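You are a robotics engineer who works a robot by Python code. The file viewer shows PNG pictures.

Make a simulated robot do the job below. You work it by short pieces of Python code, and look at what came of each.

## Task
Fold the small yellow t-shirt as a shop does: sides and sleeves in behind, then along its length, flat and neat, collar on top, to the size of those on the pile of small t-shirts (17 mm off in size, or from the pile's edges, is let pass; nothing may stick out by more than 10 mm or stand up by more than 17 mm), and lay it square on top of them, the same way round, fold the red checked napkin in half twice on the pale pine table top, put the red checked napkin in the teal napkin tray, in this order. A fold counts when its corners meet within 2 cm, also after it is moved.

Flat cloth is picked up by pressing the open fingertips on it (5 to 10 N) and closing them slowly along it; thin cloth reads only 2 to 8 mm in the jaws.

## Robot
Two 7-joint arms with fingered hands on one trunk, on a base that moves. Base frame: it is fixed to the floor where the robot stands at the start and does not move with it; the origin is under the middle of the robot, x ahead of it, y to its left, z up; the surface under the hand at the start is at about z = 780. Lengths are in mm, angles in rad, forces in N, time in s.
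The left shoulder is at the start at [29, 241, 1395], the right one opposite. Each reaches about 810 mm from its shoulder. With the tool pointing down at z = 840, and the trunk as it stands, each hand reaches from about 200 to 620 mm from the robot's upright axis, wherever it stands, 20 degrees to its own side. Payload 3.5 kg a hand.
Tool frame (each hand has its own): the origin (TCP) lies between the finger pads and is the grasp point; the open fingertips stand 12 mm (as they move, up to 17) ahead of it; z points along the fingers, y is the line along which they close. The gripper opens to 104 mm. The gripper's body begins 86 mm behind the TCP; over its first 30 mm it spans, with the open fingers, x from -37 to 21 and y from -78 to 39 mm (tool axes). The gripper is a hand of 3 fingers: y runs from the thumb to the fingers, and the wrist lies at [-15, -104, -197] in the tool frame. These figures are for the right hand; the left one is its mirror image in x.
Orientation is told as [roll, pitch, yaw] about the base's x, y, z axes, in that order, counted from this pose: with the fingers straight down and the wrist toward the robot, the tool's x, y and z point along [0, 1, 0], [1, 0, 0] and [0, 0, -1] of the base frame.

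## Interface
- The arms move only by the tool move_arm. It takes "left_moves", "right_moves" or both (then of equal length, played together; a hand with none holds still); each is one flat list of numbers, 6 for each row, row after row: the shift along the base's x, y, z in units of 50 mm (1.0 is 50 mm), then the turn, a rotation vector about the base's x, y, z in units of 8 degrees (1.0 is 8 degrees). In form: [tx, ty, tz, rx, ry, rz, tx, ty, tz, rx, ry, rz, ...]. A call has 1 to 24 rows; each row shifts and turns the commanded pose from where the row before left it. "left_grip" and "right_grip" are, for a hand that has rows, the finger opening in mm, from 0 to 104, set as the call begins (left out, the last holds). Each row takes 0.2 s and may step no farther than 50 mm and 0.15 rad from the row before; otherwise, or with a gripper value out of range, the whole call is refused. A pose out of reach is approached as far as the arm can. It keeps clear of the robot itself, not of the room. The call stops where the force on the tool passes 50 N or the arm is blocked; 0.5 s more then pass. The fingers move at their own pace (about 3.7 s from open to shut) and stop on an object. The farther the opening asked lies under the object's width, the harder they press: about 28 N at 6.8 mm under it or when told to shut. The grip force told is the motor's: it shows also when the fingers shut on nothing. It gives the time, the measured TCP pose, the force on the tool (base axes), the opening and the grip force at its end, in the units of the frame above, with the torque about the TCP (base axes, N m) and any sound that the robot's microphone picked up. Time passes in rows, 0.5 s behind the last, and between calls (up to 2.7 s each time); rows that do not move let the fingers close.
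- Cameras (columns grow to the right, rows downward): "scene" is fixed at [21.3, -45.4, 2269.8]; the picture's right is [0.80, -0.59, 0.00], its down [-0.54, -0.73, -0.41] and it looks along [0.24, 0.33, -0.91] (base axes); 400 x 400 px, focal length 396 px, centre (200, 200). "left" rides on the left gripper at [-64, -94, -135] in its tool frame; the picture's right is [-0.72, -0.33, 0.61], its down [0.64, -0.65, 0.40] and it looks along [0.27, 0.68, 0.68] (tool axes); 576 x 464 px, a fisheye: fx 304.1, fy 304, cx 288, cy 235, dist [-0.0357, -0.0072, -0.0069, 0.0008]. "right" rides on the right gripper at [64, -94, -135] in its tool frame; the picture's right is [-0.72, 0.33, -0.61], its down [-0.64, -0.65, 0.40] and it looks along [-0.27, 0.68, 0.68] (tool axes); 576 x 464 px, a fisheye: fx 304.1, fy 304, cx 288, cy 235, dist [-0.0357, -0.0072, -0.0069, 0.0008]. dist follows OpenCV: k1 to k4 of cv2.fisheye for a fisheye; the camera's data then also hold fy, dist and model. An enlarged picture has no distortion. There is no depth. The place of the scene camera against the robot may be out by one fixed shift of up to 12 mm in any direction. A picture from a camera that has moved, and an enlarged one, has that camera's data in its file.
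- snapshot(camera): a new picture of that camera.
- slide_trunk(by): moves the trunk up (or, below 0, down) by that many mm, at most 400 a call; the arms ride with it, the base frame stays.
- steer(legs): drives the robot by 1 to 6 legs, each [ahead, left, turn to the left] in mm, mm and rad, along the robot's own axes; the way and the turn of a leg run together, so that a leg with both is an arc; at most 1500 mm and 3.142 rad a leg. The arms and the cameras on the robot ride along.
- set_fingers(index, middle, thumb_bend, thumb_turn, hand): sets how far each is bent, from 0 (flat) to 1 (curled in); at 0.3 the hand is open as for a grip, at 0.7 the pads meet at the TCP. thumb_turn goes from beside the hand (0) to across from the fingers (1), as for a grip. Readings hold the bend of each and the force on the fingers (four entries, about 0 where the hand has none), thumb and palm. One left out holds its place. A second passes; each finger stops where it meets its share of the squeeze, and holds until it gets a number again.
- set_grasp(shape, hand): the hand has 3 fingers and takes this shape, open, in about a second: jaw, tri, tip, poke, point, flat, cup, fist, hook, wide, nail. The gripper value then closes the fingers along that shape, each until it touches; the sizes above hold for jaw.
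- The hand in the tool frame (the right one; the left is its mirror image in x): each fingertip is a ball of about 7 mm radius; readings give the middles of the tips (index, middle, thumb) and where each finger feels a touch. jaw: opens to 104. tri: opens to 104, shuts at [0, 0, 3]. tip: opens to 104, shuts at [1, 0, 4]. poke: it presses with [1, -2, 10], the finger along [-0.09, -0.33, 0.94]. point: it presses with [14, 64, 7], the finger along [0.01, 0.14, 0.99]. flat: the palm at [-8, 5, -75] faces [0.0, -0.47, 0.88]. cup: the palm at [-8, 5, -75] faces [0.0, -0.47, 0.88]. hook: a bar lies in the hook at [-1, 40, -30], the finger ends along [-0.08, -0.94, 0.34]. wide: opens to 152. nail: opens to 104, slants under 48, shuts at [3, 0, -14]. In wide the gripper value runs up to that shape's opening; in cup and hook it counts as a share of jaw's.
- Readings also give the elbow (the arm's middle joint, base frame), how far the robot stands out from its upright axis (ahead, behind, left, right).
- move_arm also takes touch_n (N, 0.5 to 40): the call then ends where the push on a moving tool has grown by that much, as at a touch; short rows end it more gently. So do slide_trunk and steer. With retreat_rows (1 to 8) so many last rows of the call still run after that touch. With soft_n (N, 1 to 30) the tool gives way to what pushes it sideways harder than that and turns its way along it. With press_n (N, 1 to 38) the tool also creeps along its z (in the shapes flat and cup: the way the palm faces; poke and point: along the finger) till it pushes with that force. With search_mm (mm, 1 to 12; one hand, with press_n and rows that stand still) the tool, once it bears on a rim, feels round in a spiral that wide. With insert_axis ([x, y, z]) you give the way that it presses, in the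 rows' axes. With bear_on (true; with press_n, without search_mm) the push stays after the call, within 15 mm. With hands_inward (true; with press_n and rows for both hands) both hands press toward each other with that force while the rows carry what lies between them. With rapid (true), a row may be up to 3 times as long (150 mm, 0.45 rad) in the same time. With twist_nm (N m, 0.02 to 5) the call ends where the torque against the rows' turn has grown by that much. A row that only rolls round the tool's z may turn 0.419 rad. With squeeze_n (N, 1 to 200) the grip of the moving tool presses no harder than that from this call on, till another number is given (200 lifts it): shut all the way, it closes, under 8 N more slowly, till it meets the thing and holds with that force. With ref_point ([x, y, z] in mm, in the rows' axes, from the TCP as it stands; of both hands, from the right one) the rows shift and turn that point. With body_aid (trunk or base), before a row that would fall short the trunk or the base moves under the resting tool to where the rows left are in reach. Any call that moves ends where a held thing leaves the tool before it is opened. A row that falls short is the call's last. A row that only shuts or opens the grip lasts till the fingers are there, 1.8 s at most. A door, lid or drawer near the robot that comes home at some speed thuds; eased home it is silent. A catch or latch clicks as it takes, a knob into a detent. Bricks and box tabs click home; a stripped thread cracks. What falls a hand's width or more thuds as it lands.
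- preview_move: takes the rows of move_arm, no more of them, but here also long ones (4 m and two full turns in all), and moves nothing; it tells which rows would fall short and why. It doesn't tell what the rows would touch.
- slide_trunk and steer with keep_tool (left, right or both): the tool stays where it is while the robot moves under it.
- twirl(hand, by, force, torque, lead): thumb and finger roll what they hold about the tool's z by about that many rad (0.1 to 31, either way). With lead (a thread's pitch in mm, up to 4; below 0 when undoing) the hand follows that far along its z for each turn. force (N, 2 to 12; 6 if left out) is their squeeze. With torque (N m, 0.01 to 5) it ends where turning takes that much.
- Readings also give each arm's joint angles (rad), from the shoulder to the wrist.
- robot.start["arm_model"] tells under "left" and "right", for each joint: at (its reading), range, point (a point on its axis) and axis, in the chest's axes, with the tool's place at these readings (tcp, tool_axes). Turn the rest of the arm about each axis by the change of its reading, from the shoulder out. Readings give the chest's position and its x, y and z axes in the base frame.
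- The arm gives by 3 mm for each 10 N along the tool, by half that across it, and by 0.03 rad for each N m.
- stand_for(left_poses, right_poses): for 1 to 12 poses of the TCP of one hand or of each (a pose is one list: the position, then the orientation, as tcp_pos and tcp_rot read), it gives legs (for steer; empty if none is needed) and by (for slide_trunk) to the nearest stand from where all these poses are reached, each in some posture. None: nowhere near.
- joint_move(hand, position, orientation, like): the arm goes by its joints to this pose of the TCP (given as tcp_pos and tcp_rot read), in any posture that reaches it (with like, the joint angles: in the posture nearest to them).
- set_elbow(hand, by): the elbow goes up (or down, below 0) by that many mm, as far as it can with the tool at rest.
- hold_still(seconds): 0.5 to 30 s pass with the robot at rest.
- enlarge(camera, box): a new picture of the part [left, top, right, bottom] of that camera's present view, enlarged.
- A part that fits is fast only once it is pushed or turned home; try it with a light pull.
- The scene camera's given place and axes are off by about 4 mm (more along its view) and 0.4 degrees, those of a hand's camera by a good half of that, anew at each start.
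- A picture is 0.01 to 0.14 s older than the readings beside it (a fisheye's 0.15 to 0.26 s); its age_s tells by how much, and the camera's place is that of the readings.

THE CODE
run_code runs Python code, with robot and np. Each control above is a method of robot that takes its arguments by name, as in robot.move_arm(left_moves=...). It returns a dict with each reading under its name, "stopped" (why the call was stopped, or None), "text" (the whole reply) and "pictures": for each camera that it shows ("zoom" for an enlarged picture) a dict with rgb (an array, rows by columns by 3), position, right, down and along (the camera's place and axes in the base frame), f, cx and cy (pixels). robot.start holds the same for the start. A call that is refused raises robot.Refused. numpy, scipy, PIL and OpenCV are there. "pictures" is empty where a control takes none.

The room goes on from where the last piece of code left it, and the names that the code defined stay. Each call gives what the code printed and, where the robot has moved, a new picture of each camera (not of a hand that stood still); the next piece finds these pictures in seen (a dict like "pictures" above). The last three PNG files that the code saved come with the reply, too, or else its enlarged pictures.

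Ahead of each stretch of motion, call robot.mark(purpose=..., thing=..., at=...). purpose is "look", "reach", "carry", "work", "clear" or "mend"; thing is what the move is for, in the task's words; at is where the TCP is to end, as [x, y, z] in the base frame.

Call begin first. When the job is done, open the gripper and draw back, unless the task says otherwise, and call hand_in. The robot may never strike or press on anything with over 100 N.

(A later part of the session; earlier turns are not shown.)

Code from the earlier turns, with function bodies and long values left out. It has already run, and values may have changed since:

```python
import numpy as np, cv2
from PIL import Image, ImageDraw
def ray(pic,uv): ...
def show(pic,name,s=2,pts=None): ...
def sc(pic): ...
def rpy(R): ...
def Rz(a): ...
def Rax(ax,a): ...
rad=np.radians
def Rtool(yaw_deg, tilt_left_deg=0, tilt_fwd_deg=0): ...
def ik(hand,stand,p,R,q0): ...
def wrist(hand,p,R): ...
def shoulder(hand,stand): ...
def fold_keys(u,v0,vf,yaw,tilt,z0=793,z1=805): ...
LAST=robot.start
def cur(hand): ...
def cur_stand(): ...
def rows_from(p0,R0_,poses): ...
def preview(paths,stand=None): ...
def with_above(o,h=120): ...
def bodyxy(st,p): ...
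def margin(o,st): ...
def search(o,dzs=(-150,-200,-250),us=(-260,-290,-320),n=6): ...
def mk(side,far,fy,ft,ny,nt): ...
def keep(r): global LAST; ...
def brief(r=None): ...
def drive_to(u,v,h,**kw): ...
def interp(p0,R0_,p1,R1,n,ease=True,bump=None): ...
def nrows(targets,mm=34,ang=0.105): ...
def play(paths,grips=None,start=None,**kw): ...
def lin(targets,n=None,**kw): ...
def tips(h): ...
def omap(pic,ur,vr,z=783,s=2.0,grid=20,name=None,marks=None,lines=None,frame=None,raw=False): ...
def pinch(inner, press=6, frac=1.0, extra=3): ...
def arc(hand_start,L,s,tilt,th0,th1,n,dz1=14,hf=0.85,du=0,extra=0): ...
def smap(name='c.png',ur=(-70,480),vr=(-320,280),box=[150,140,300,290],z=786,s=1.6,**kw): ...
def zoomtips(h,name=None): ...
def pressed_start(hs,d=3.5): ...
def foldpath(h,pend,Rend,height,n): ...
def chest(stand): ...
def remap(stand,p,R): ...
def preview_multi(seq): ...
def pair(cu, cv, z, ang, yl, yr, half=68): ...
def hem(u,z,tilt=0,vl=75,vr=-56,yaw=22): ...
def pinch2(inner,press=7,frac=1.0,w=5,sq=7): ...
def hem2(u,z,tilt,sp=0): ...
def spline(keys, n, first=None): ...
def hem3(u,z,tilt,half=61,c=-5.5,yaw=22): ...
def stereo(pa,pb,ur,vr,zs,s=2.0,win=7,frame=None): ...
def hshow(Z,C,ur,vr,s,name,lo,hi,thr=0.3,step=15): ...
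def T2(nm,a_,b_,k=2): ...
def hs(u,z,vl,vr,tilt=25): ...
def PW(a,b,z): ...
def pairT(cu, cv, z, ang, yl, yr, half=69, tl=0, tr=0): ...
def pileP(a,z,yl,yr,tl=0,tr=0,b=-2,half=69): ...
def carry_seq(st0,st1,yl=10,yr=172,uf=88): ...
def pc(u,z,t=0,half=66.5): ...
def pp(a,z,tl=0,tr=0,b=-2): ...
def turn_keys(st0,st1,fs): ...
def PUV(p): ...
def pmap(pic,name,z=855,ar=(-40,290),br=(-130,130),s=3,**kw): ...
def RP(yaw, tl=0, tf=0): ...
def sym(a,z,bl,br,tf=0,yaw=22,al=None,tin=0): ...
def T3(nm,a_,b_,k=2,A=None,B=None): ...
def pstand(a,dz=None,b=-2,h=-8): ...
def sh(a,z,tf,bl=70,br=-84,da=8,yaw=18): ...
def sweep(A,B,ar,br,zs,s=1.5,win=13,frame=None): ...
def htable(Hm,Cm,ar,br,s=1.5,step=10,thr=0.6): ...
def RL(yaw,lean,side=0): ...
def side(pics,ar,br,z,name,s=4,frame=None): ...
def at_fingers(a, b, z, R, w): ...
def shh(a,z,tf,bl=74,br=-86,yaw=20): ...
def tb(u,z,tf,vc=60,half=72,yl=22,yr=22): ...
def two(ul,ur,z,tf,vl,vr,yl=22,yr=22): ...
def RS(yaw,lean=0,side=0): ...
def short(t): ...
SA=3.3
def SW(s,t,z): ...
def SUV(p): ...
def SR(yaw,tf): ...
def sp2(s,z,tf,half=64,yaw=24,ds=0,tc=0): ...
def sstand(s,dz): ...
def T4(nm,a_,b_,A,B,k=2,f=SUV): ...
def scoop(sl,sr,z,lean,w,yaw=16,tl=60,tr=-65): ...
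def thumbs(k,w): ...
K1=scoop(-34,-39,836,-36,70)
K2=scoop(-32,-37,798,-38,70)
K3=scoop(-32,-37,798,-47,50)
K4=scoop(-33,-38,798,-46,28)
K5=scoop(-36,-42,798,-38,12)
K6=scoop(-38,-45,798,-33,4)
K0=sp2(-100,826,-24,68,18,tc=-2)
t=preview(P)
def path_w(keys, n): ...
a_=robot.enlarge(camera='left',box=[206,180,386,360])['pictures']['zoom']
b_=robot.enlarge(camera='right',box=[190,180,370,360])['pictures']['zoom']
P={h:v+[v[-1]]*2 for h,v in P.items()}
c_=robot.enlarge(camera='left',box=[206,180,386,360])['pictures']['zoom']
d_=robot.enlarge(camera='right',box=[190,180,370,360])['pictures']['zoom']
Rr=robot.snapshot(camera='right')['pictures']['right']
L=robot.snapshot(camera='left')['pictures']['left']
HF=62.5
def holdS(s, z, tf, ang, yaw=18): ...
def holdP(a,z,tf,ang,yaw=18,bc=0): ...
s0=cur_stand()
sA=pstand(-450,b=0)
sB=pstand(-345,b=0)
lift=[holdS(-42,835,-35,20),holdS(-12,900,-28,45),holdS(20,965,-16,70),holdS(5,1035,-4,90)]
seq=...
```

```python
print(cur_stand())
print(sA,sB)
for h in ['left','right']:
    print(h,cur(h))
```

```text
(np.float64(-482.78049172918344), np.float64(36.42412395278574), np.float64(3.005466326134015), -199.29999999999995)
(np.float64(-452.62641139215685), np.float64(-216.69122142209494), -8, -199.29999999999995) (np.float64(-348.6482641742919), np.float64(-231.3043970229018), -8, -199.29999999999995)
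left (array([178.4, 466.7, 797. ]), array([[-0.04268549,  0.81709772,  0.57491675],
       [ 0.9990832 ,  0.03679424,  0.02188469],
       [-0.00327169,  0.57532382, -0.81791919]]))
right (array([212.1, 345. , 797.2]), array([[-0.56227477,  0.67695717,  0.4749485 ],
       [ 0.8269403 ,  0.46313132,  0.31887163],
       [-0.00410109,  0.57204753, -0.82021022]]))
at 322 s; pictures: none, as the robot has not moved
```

```python
robot.mark(purpose="carry", thing="small yellow t-shirt", at=[float(x) for x in PW(175,0,858)])
P=spline(lift,16)
r=play(P,squeeze_n=11)
brief()
show(r['pictures']['left'],'l.png',2); show(r['pictures']['right'],'r.png',2)
```

```text
t 326.0 stopped: None stand [-482.8   36.4    3.  -198.7]
  left uv [  1.4 118.9] z 1032.0 rot [ 1.2 -3.7  0.1] F [0.1, -0.5, -1.2] w 10.0 gf 10.7 elbow [-181.  362.] 1043.0 q [ 1.1   0.3  -0.78  2.08  0.56 -1.87  0.74]
  right uv [ 8.  -5.8] z 1037.4 rot [-0.9 -4.  36.6] F [0.9, 0.1, -0.8] w 5.8 gf 10.8 elbow [-141. -285.] 1066.0 q [ 1.18  0.4  -0.85  2.1   0.68 -1.81  0.83]
Traceback (most recent call last):
  File "code146", line 5, in <module>
    show(r['pictures']['left'],'l.png',2); show(r['pictures']['right'],'r.png',2)
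         ~~~~~~~~~~~~~^^^^^^^^
KeyError: 'left'
at 326 s; pictures: scene, right, left
```

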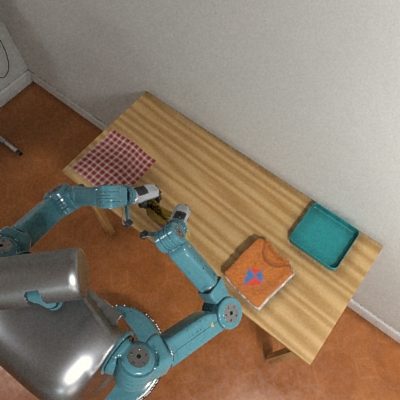

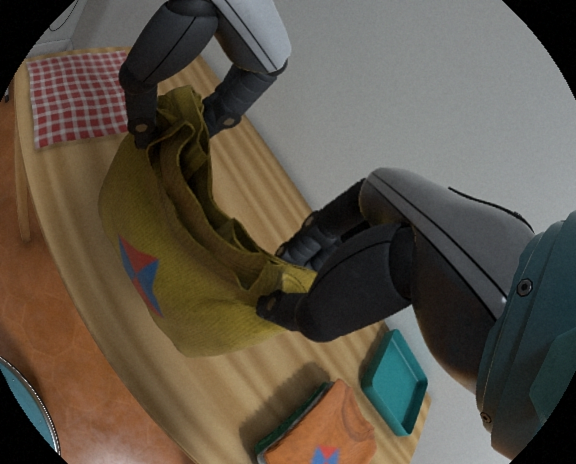

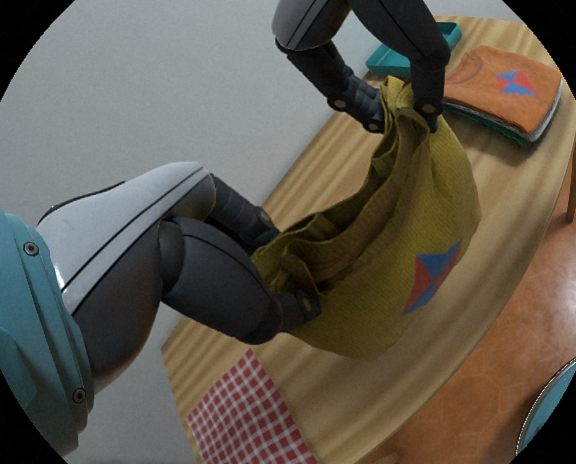

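```python
L1=seen['left'];R1=seen['right']
show(L1,'l.png',2); show(R1,'r.png',2)
z=robot.enlarge(camera='scene',box=[110,160,220,270])['pictures']['zoom']; Image.fromarray(z['rgb']).save('z.png')
print(tips('left'),tips('right'))
```

```text
[[ 237.38675639  477.67998349 1029.5714935 ]
 [ 237.92585516  493.47550966 1030.04130784]
 [ 216.96416838  481.72144365 1029.13047346]] [[ 270.44751899  375.0447079  1033.5221078 ]
 [ 281.65781174  362.20780826 1034.39006174]
 [ 259.54953077  359.40895093 1035.35975761]]
at 328 s; pictures: l.png, r.png, z.png
```

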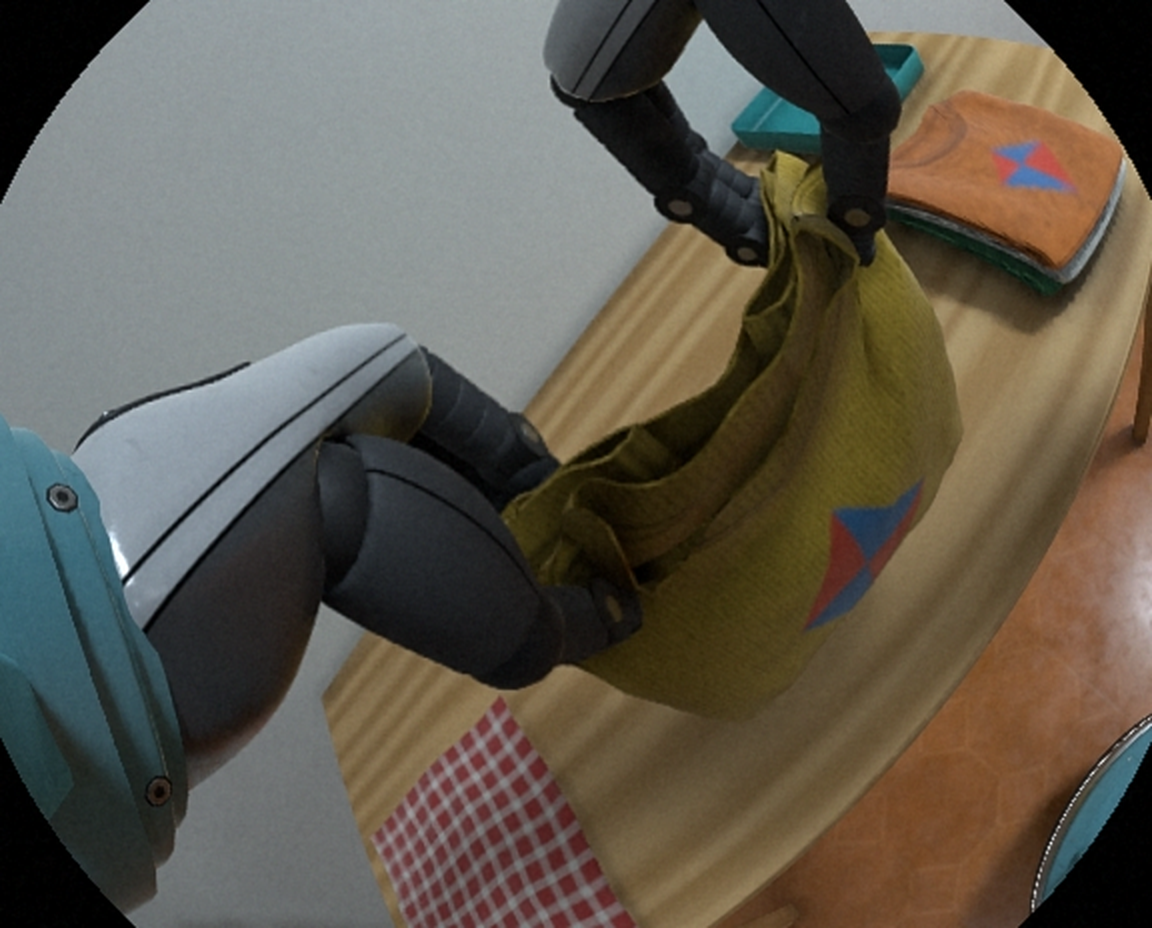

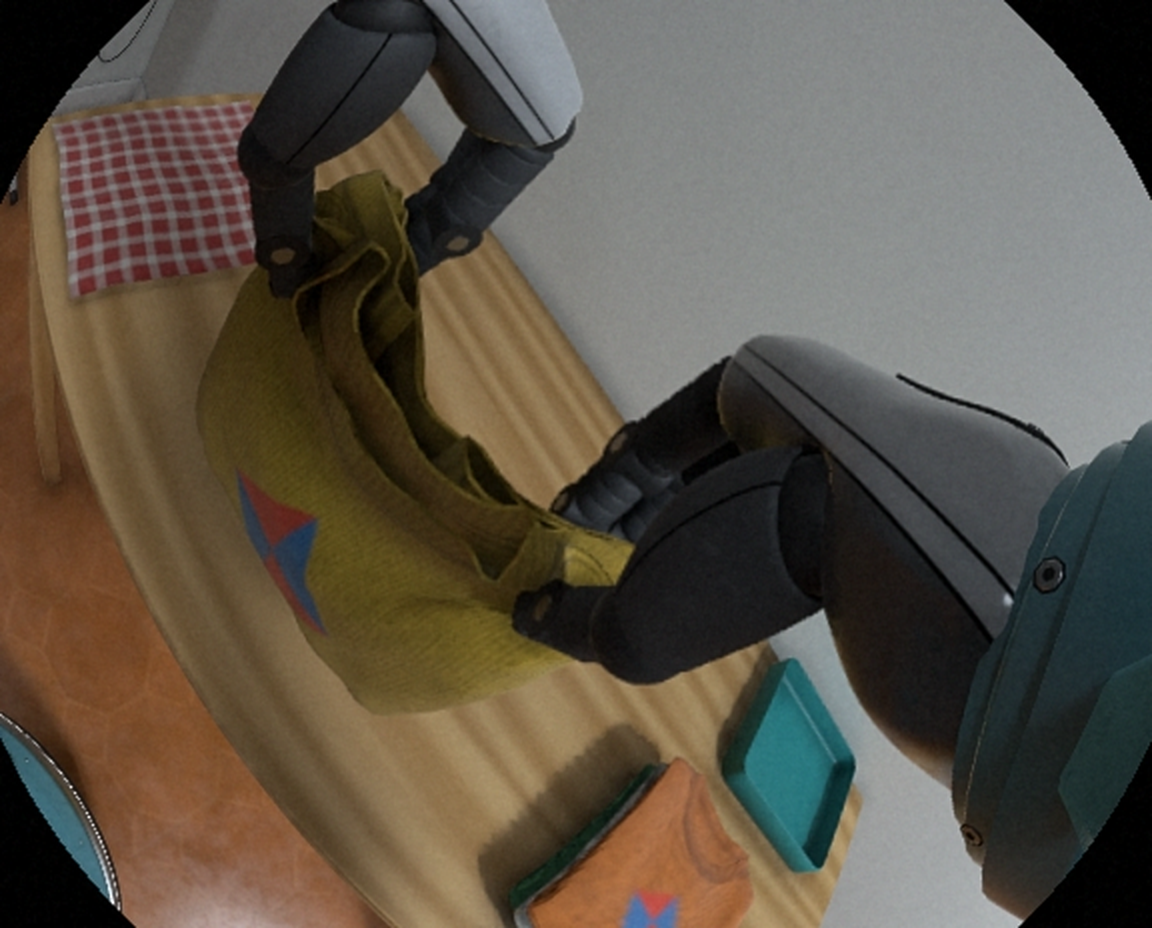

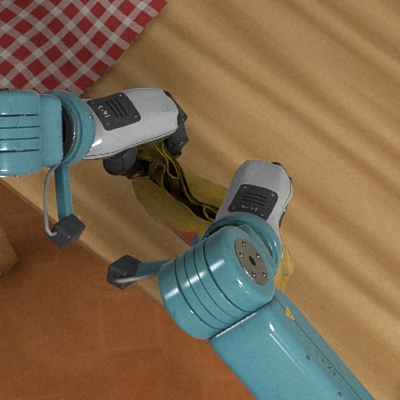

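```python
T4('left bottom',(745,718),(198,405),L1,R1)
T4('right bottom',(960,440),(372,712),L1,R1)
T4('print centre',(868,555),(272,555),L1,R1)
print(preview_multi([(sA,holdP(-12,1030,0,90)),(sA,holdP(-5,990,2,92))]))
```

```text
left bottom [-6.8 81.2] 921.2 [1.3 1.3]
right bottom [-10. -78.] 899.7 [0.6 0.6]
print centre [-23.4  -0.7] 951.2 [1. 1.]
every row is in reach
at 328 s; pictures: scene
```

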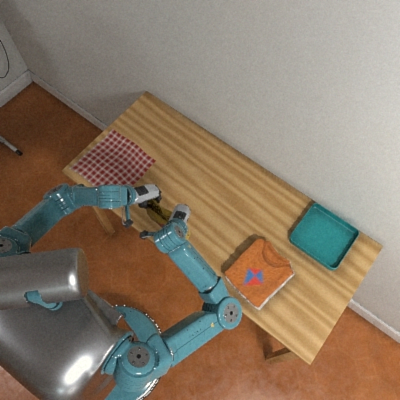

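```python
r=drive_to(*sA[:3]); brief()
for h in ('left','right'): print(h,PUV(cur(h)[0]).round(1))
```

```text
t 330.2 stopped: None stand [-452.6 -214.7   -7.6 -198.7]
  left uv [  40.5 -223.4] z 1031.5 rot [  1.2  -3.7 -10.7] F [-0.2, -0.7, -0.8] w 10.0 gf 10.8 elbow [-93.  50.] 1043.0 q [ 1.1   0.3  -0.78  2.08  0.56 -1.87  0.74]
  right uv [  23.1 -347.3] z 1037.2 rot [-1.  -4.  25.8] F [-0.1, 0.1, -0.5] w 5.8 gf 11.2 elbow [-176. -593.] 1066.0 q [ 1.18  0.4  -0.85  2.1   0.67 -1.81  0.83]
left [39.3 62. ]
right [ 39.3 -63.1]
at 330 s; pictures: scene, right, left
```

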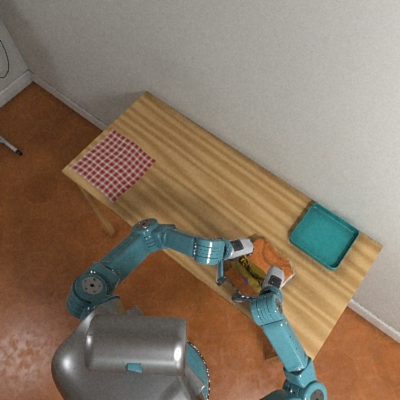

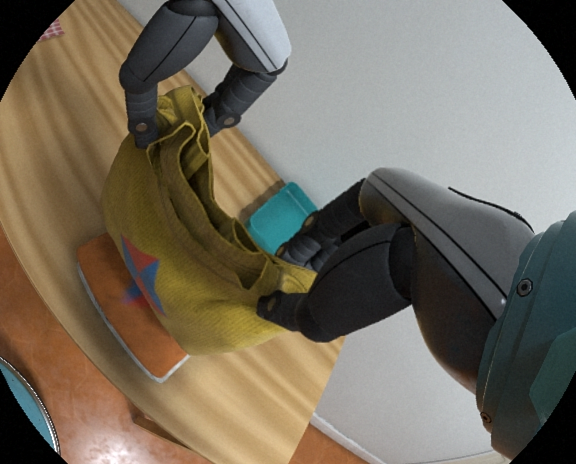

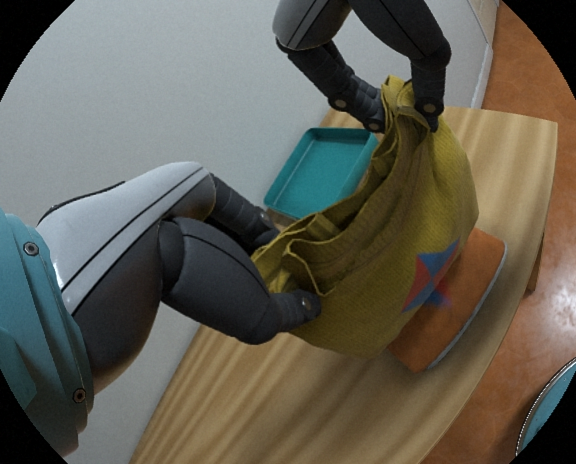

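```python
P=spline([holdP(12,1025,0,90),holdP(0,1000,2,92)],7)
r=play(P); brief()
A=robot.snapshot(camera='left')['pictures']['left']; B=robot.snapshot(camera='right')['pictures']['right']
show(A,'l.png',2); show(B,'r.png',2)
```

```text
t 334.5 stopped: None stand [-452.5 -215.    -7.6 -198.7]
  left uv [   0.6 -217.9] z 997.3 rot [ -0.8   1.9 -11.1] F [0.0, -0.5, -0.1] w 10.0 gf 11.3 elbow [-93.  81.] 1054.0 q [ 1.13  0.42 -0.94  2.16  0.72 -1.82  0.94]
  right uv [ -15.4 -341.7] z 1002.7 rot [ 0.6  1.9 25.2] F [0.8, -0.4, -1.1] w 5.8 gf 11.0 elbow [-183. -610.] 1070.0 q [ 1.19  0.47 -0.98  2.18  0.77 -1.79  0.99]
at 335 s; pictures: scene, right, left, l.png, r.png
```

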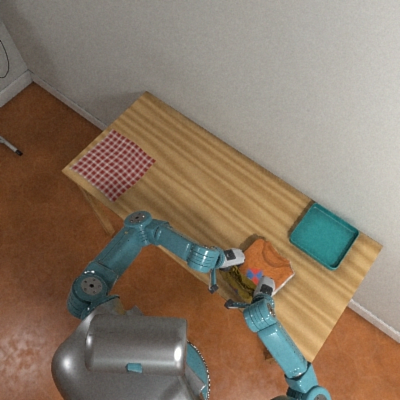

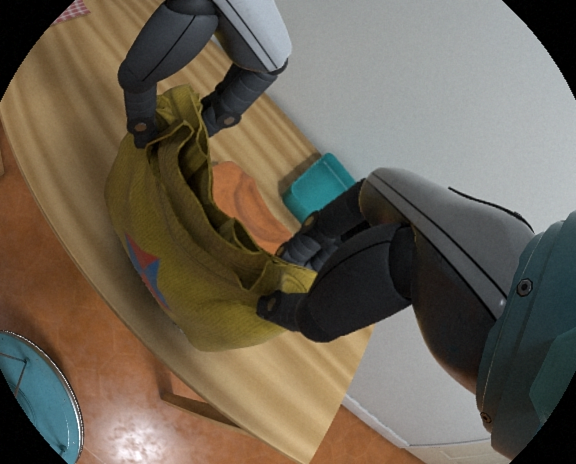

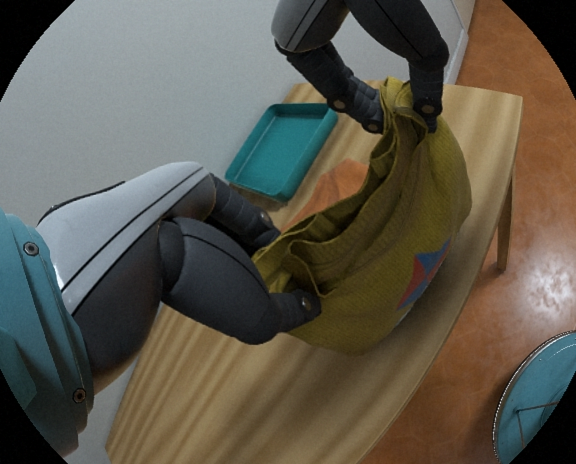

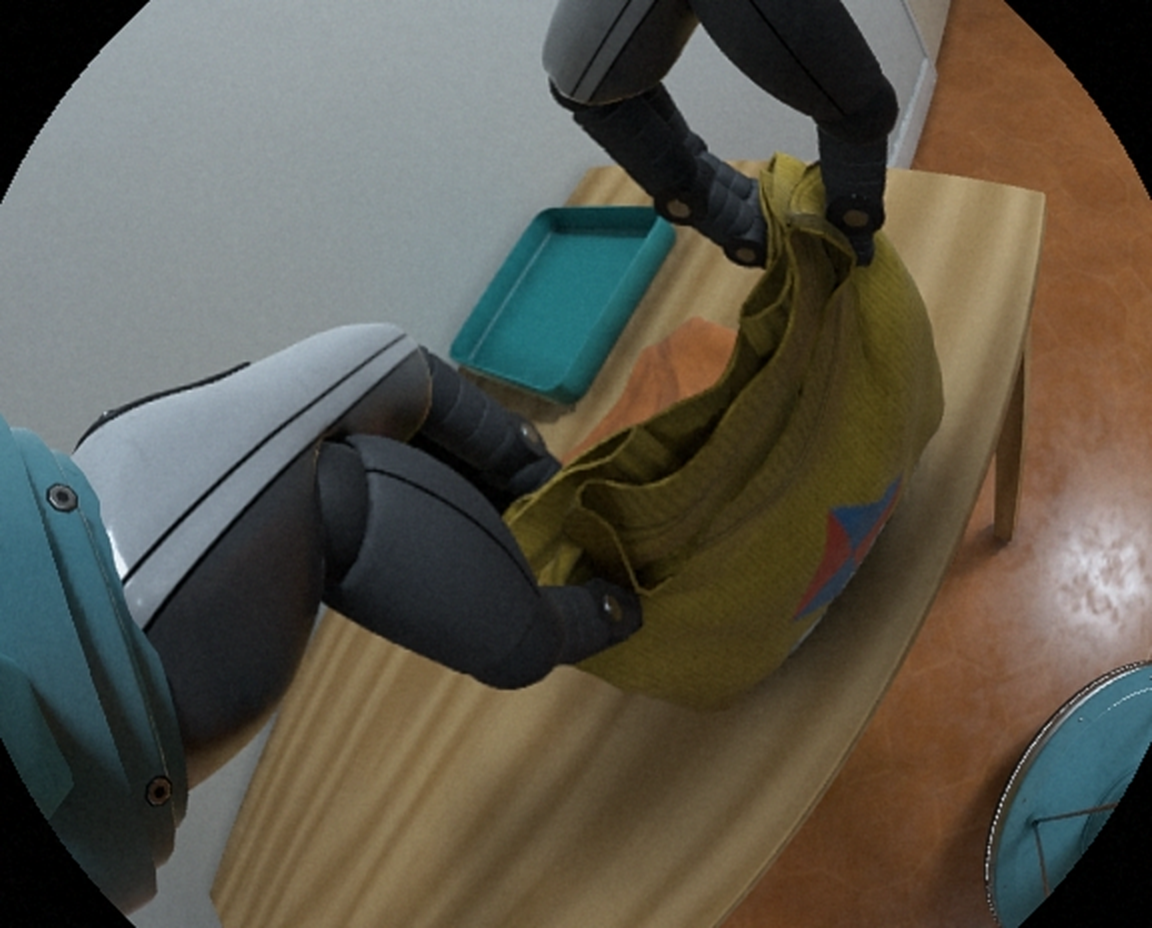

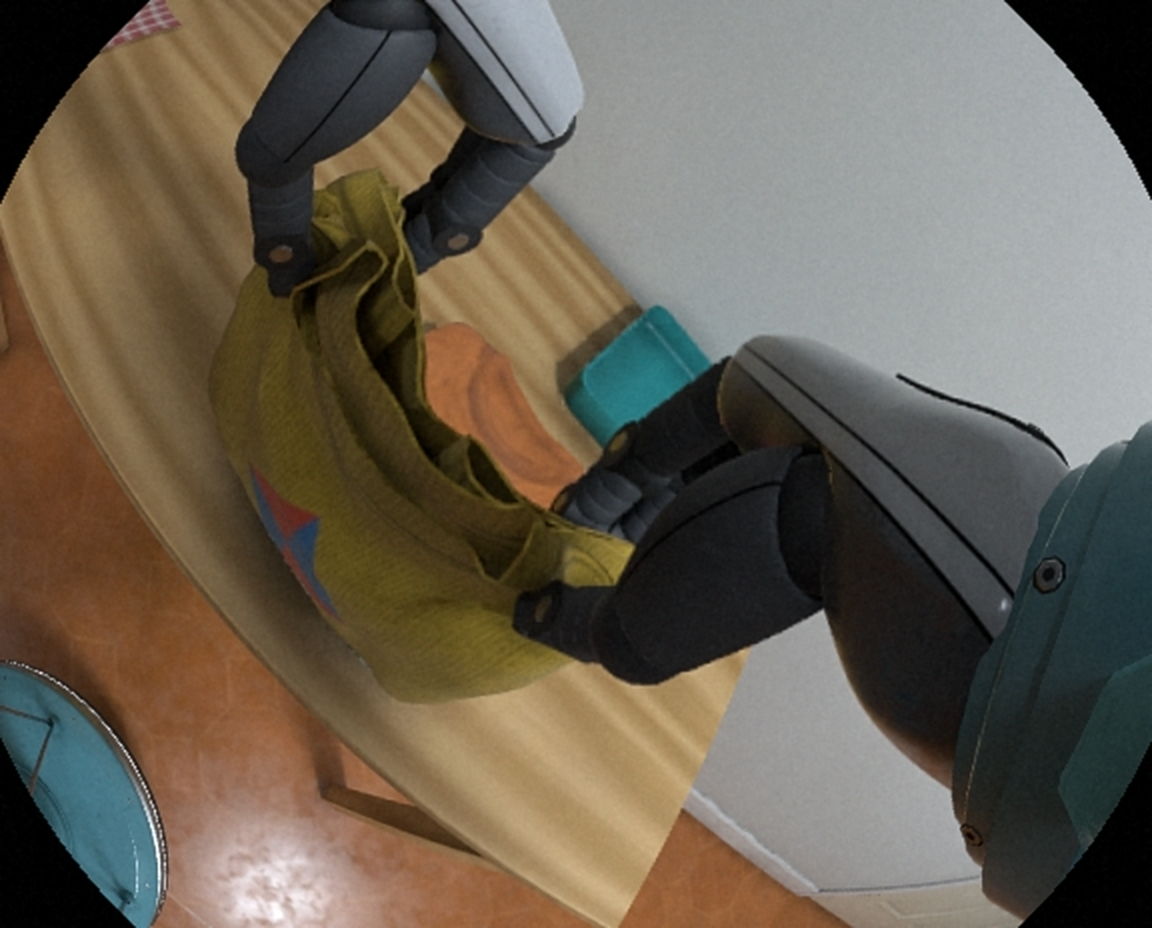

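```python
T4('print centre',(850,552),(283,548),A,B,f=PUV)
T4('print top-left',(835,512),(318,520),A,B,f=PUV)
T4('R collar tip',(795,220),(497,583),A,B,f=PUV)
T4('L collar tip',(582,487),(368,243),A,B,f=PUV)
def onz(pic,px,z):
    d=ray(pic,np.array(px,float)); o=np.array(pic['position'],float); return o+d*(z-o[2])/d[2]
try:
    print('orange print',PUV(onz(L1,(1030/2,168/2),840)))
except Exception as e: print(e)
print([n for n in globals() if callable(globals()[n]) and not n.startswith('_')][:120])
z=robot.enlarge(camera='scene',box=[205,225,305,325])['pictures']['zoom']; Image.fromarray(z['rgb']).resize((800,800),Image.LANCZOS).save('z.png')
zl=robot.enlarge(camera='left',box=[330,230,490,390])['pictures']['zoom']; Image.fromarray(zl['rgb']).save('zl.png')
zr=robot.enlarge(camera='right',box=[90,230,250,390])['pictures']['zoom']; Image.fromarray(zr['rgb']).save('zr.png')
```

```text
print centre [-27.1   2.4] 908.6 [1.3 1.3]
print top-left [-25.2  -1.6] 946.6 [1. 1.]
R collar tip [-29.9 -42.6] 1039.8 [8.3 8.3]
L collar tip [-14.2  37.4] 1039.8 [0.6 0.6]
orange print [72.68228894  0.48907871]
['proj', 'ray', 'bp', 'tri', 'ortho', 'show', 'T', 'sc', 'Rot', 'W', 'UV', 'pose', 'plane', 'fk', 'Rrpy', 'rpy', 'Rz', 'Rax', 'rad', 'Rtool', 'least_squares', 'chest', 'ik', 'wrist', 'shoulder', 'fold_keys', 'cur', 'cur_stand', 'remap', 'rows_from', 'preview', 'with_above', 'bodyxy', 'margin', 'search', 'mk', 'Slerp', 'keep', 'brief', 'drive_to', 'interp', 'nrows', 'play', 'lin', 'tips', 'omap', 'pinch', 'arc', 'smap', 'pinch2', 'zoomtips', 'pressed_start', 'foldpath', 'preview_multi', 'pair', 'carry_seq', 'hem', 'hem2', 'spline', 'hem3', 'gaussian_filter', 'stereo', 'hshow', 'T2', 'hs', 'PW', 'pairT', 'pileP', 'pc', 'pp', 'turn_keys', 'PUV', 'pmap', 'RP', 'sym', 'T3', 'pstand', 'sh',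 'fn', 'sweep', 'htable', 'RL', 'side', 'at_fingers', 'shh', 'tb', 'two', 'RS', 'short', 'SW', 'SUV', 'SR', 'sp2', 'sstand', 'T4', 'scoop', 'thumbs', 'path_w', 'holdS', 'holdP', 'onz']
at 335 s; pictures: z.png, zl.png, zr.png
```

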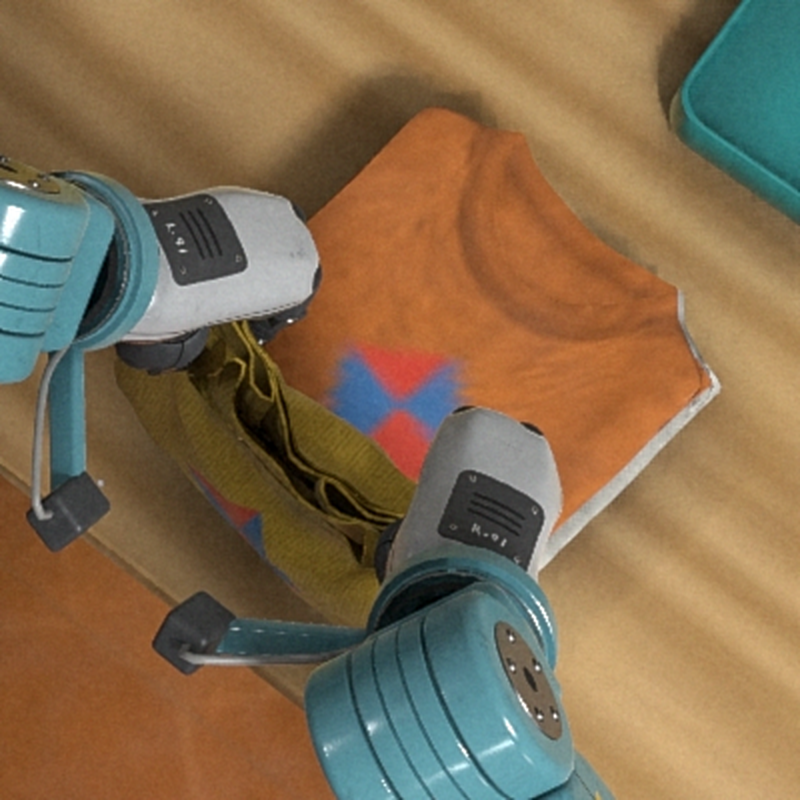

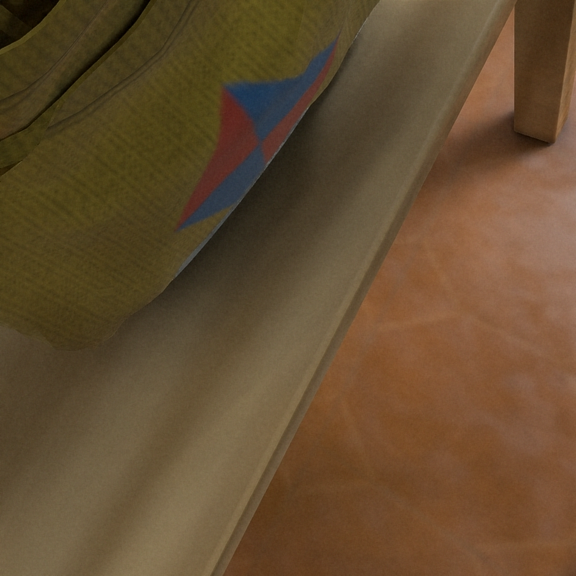

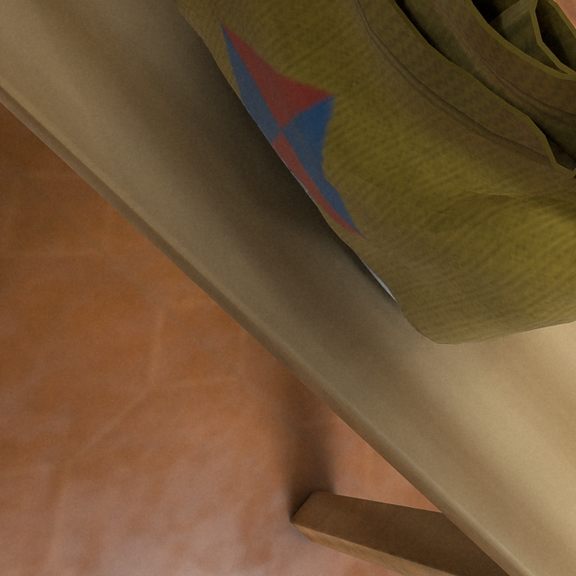

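```python
P=spline([holdP(45,993,6,102),holdP(95,962,14,122)],10)
print(short(preview(P)) if preview(P) else '')
r=play(P); brief()
A=robot.snapshot(camera='left')['pictures']['left']; B=robot.snapshot(camera='right')['pictures']['right']
show(A,'l.png',2); show(B,'r.png',2)
z=robot.enlarge(camera='scene',box=[205,225,305,325])['pictures']['zoom']; Image.fromarray(z['rgb']).resize((800,800),Image.LANCZOS).save('z.png')
```

```text
every row is in reach
t 337.1 stopped: None stand [-452.5 -215.    -7.6 -198.6]
  left uv [  94.3 -230.1] z 958.5 rot [ -4.2  13.1 -11.2] F [0.0, -1.1, 0.1] w 10.0 gf 10.9 elbow [-79.  44.] 1069.0 q [ 1.21  0.29 -0.92  1.56  0.83 -1.63  0.64]
  right uv [  79.  -354.4] z 964.8 rot [ 4.7 13.3 25.6] F [1.6, -0.1, -0.8] w 5.8 gf 10.9 elbow [-161. -577.] 1080.0 q [ 1.25  0.34 -0.96  1.57  0.9  -1.61  0.67]
at 337 s; pictures: scene, right, left, l.png, r.png, z.png
```

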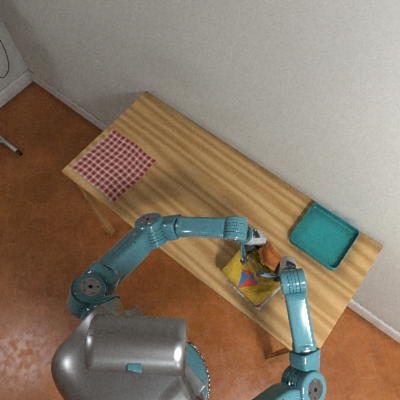

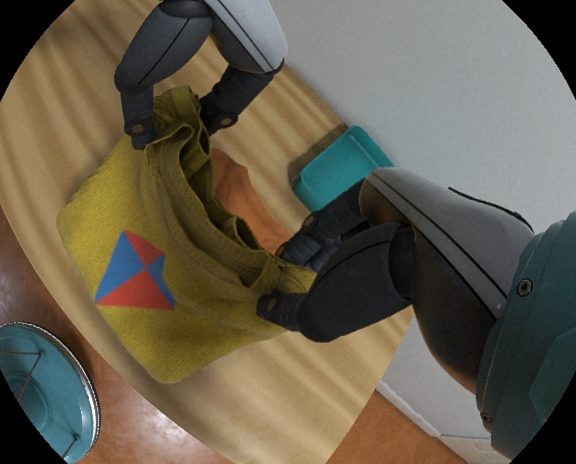

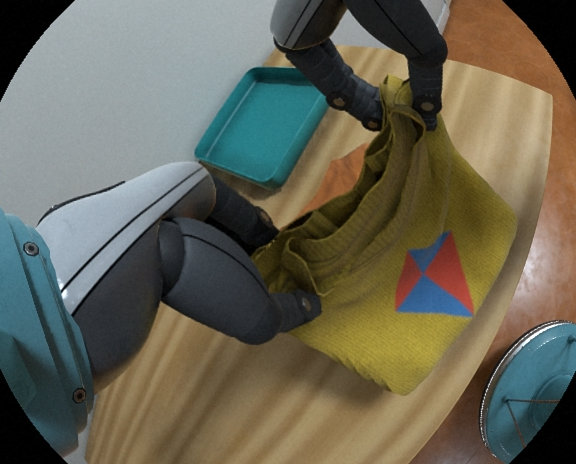

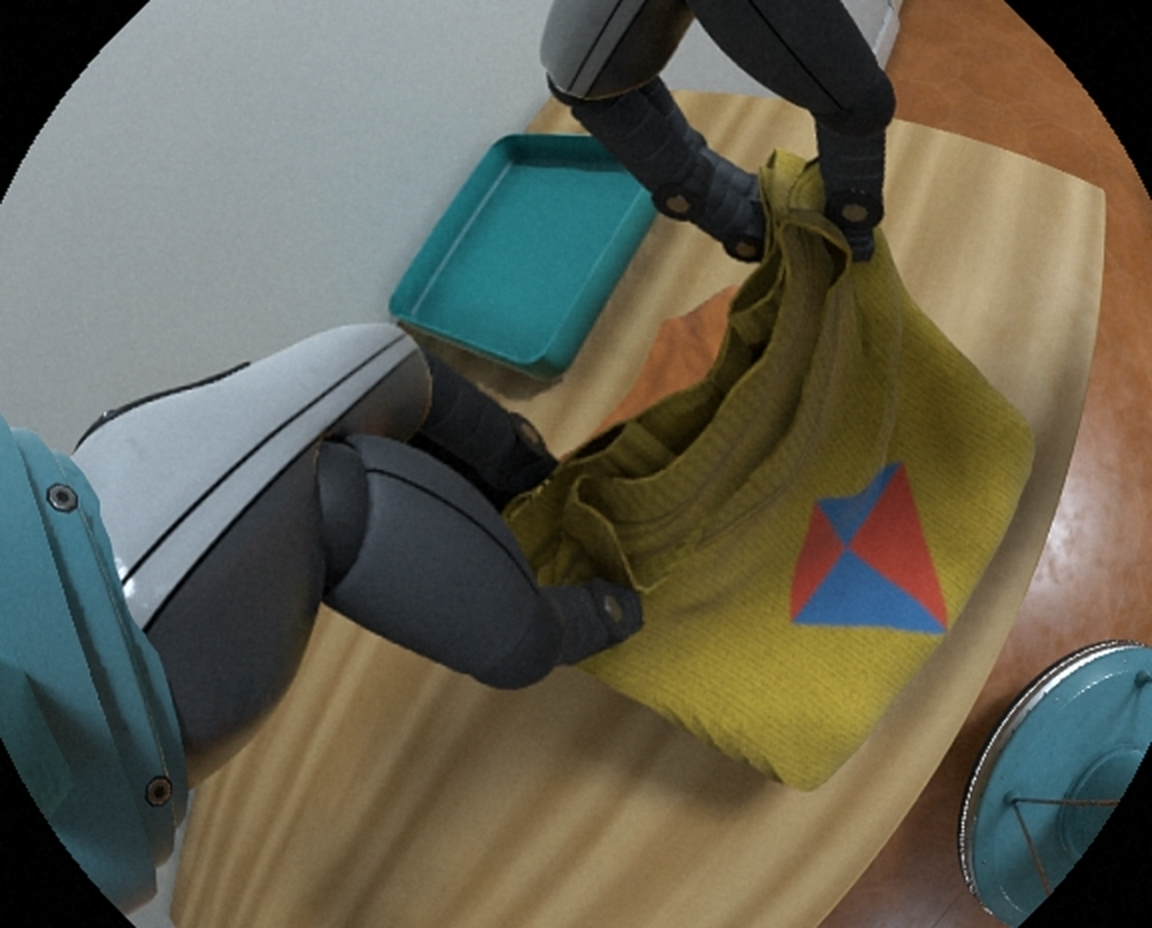

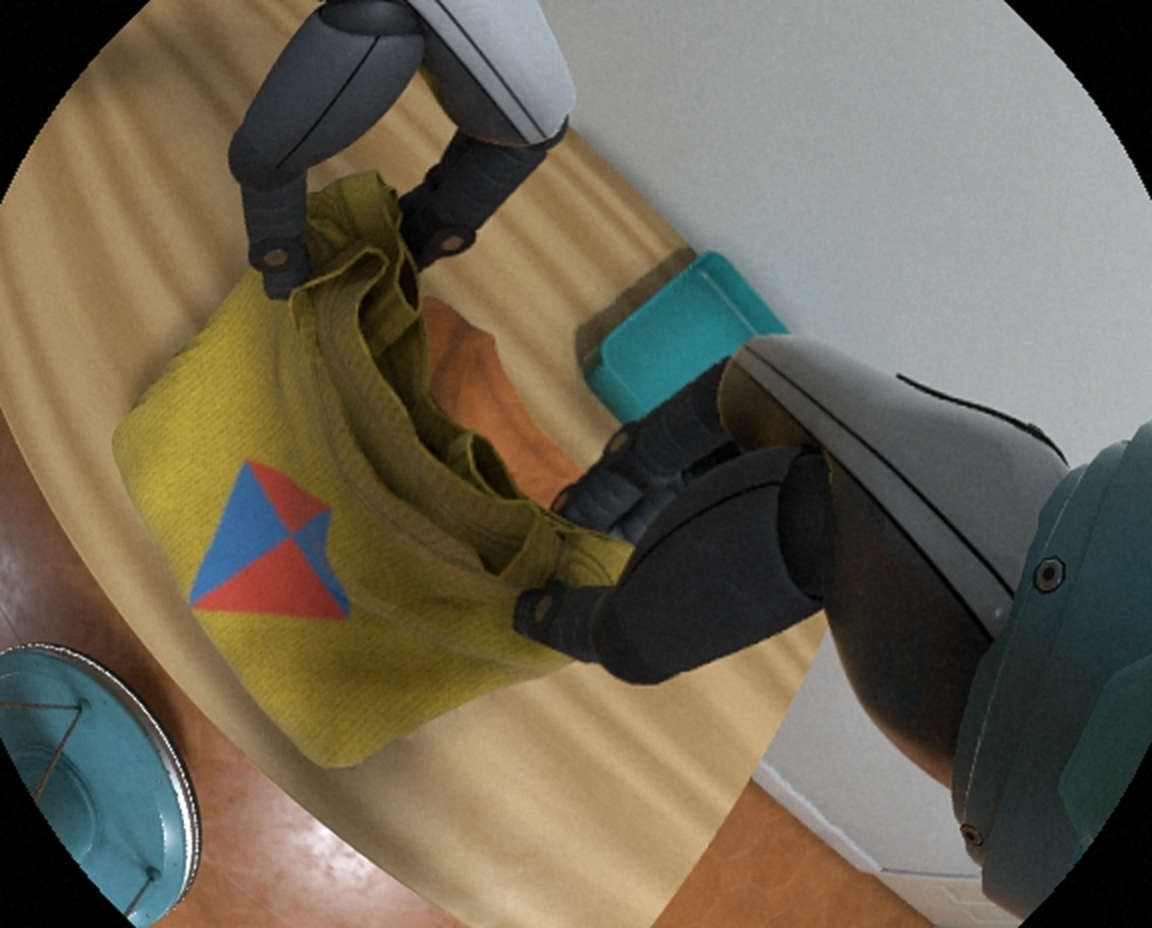

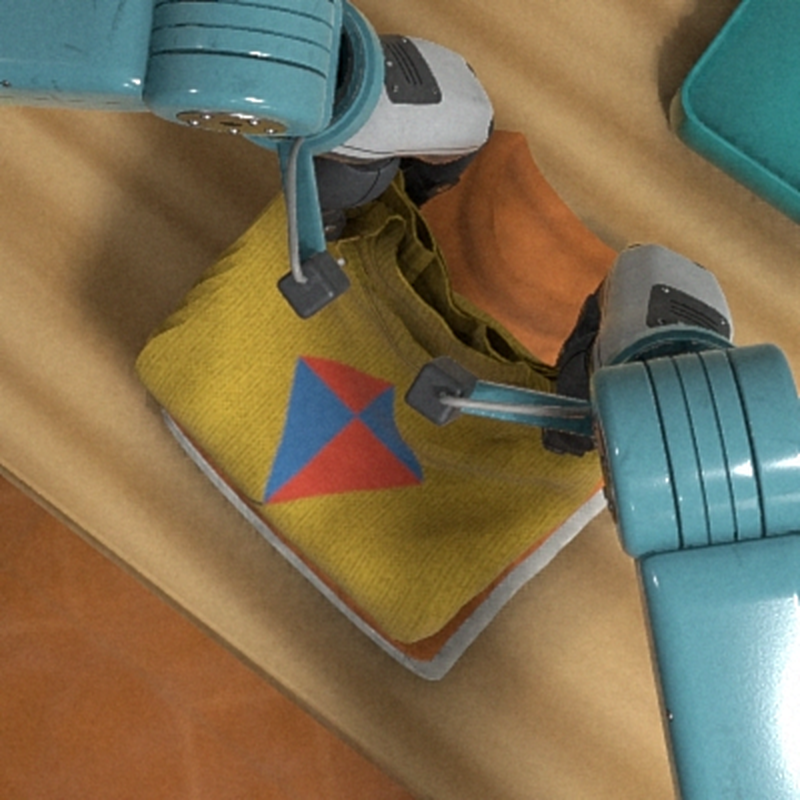

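```python
T4('print centre',(848,548),(293,538),A,B,f=PUV)
T4('print bottom',(945,632),(192,606),A,B,f=PUV)
T4('print left',(793,623),(248,461),A,B,f=PUV)
T4('print right',(902,462),(349,617),A,B,f=PUV)
T4('left corner',(812,788),(113,438),A,B,f=PUV)
T4('right corner',(1032,440),(330,767),A,B,f=PUV)
Z=sc(z)
pmap(Z,'z.png',z=852,ar=(-40,260),br=(-130,130),s=3)
side([A,B],(-50,120),(-130,130),858,'s.png',s=3)
```

```text
print centre [53.3  3.5] 882.4 [0.7 0.7]
print bottom [1.5 6.7] 870.1 [1.1 1.1]
print left [53.7 38.7] 886.1 [1. 1.]
print right [ 52.2 -34.1] 891.7 [0.8 0.8]
left corner [ 5.9 85.7] 873.1 [1.4 1.4]
right corner [  8.9 -75.3] 881.6 [0.5 0.5]
at 337 s; pictures: z.png, s.png
```

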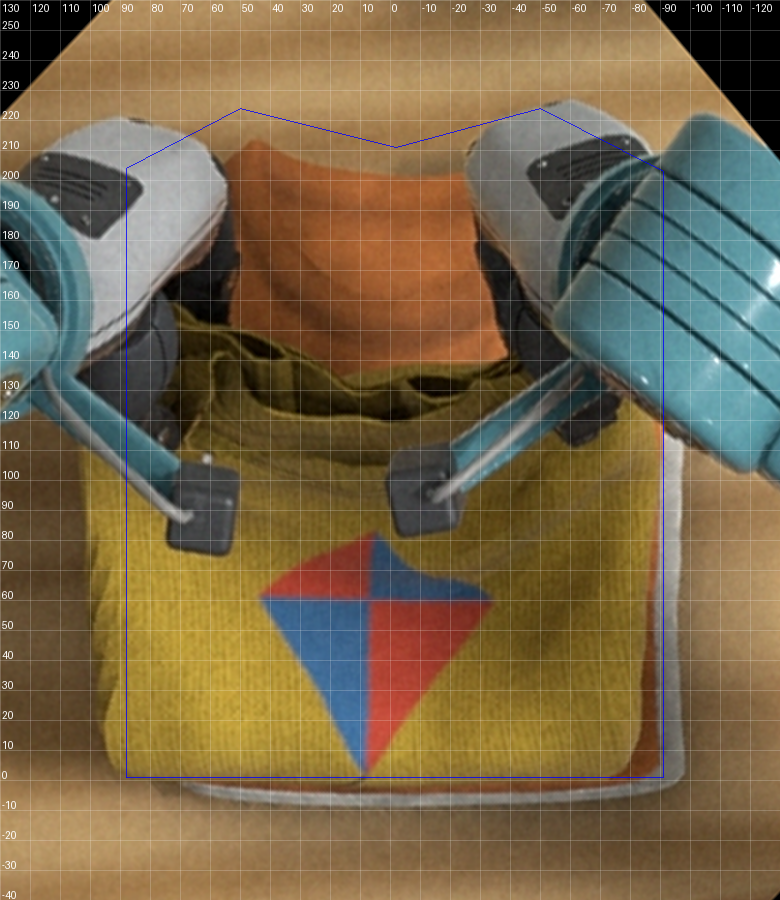

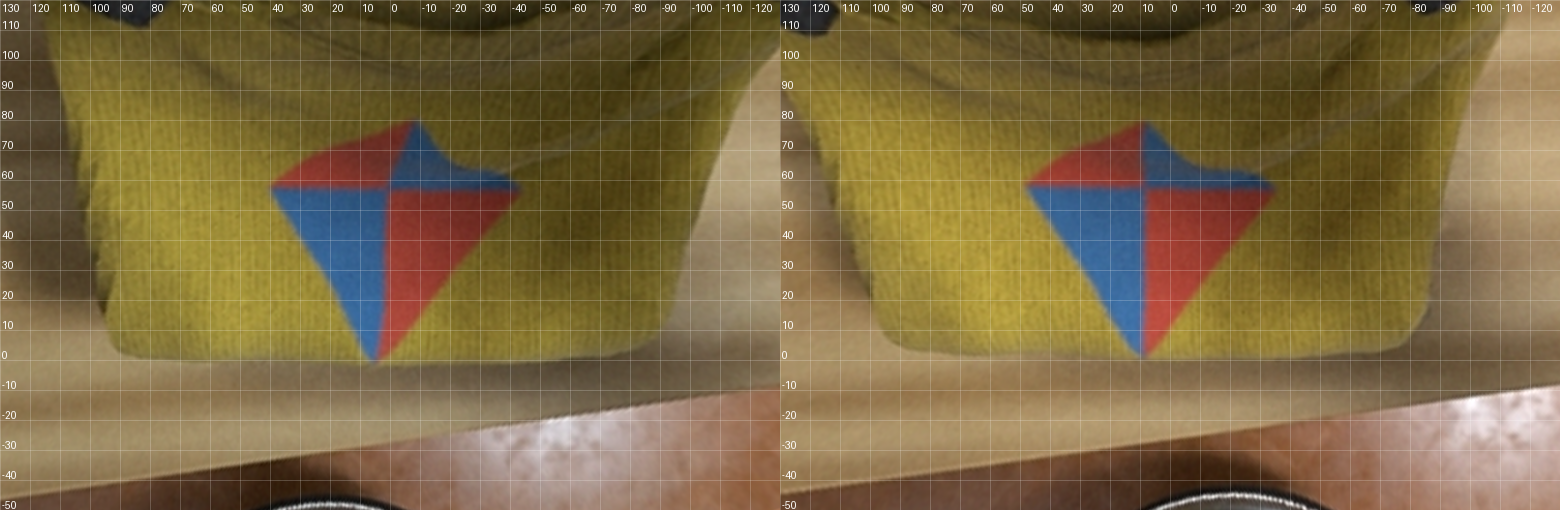

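```python
r=drive_to(*sB[:3],keep_tool='both'); brief()
P=spline([holdP(112,945,18,130,bc=-8),holdP(136,915,24,145,bc=-8)],8)
print(preview(P))
r=play(P); brief()
A=robot.snapshot(camera='left')['pictures']['left']; B=robot.snapshot(camera='right')['pictures']['right']
show(A,'l.png',2); show(B,'r.png',2)
z=robot.enlarge(camera='scene',box=[215,220,315,320])['pictures']['zoom']; Z=sc(z); pmap(Z,'z.png',z=852,ar=(-40,260),br=(-130,130),s=3)
```

```text
t 339.9 stopped: None stand [-349.1 -233.6   -8.3 -198.5]
  left uv [  95.4 -230.1] z 958.5 rot [ -4.4  13.4 -11.1] F [0.3, -0.8, 0.0] w 10.0 gf 10.9 elbow [ 5. 60.] 1037.0 q [ 1.06  0.4  -0.91  2.04  0.83 -1.82  0.91]
  right uv [  81.1 -355.4] z 963.9 rot [ 4.4 13.4 25.5] F [1.5, 0.2, -0.5] w 5.8 gf 11.2 elbow [ -84. -619.] 1056.0 q [ 1.14  0.44 -0.98  2.03  0.89 -1.77  0.95]
every row is in reach
t 342.2 stopped: None stand [-349.2 -233.7   -8.3 -198.7]
  left uv [ 132.2 -243.7] z 913.4 rot [ -7.9  22.9 -12.5] F [-0.1, -1.1, 0.7] w 10.0 gf 10.8 elbow [13. 41.] 1045.0 q [ 1.11  0.34 -0.97  1.68  0.94 -1.68  0.76]
  right uv [ 119.5 -368.2] z 917.2 rot [ 7.9 22.6 26.6] F [1.7, 0.2, 0.1] w 5.8 gf 10.7 elbow [ -80. -606.] 1051.0 q [ 1.13  0.39 -0.98  1.68  0.97 -1.66  0.74]
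at 344 s; pictures: scene, right, left, l.png, r.png, z.png
```

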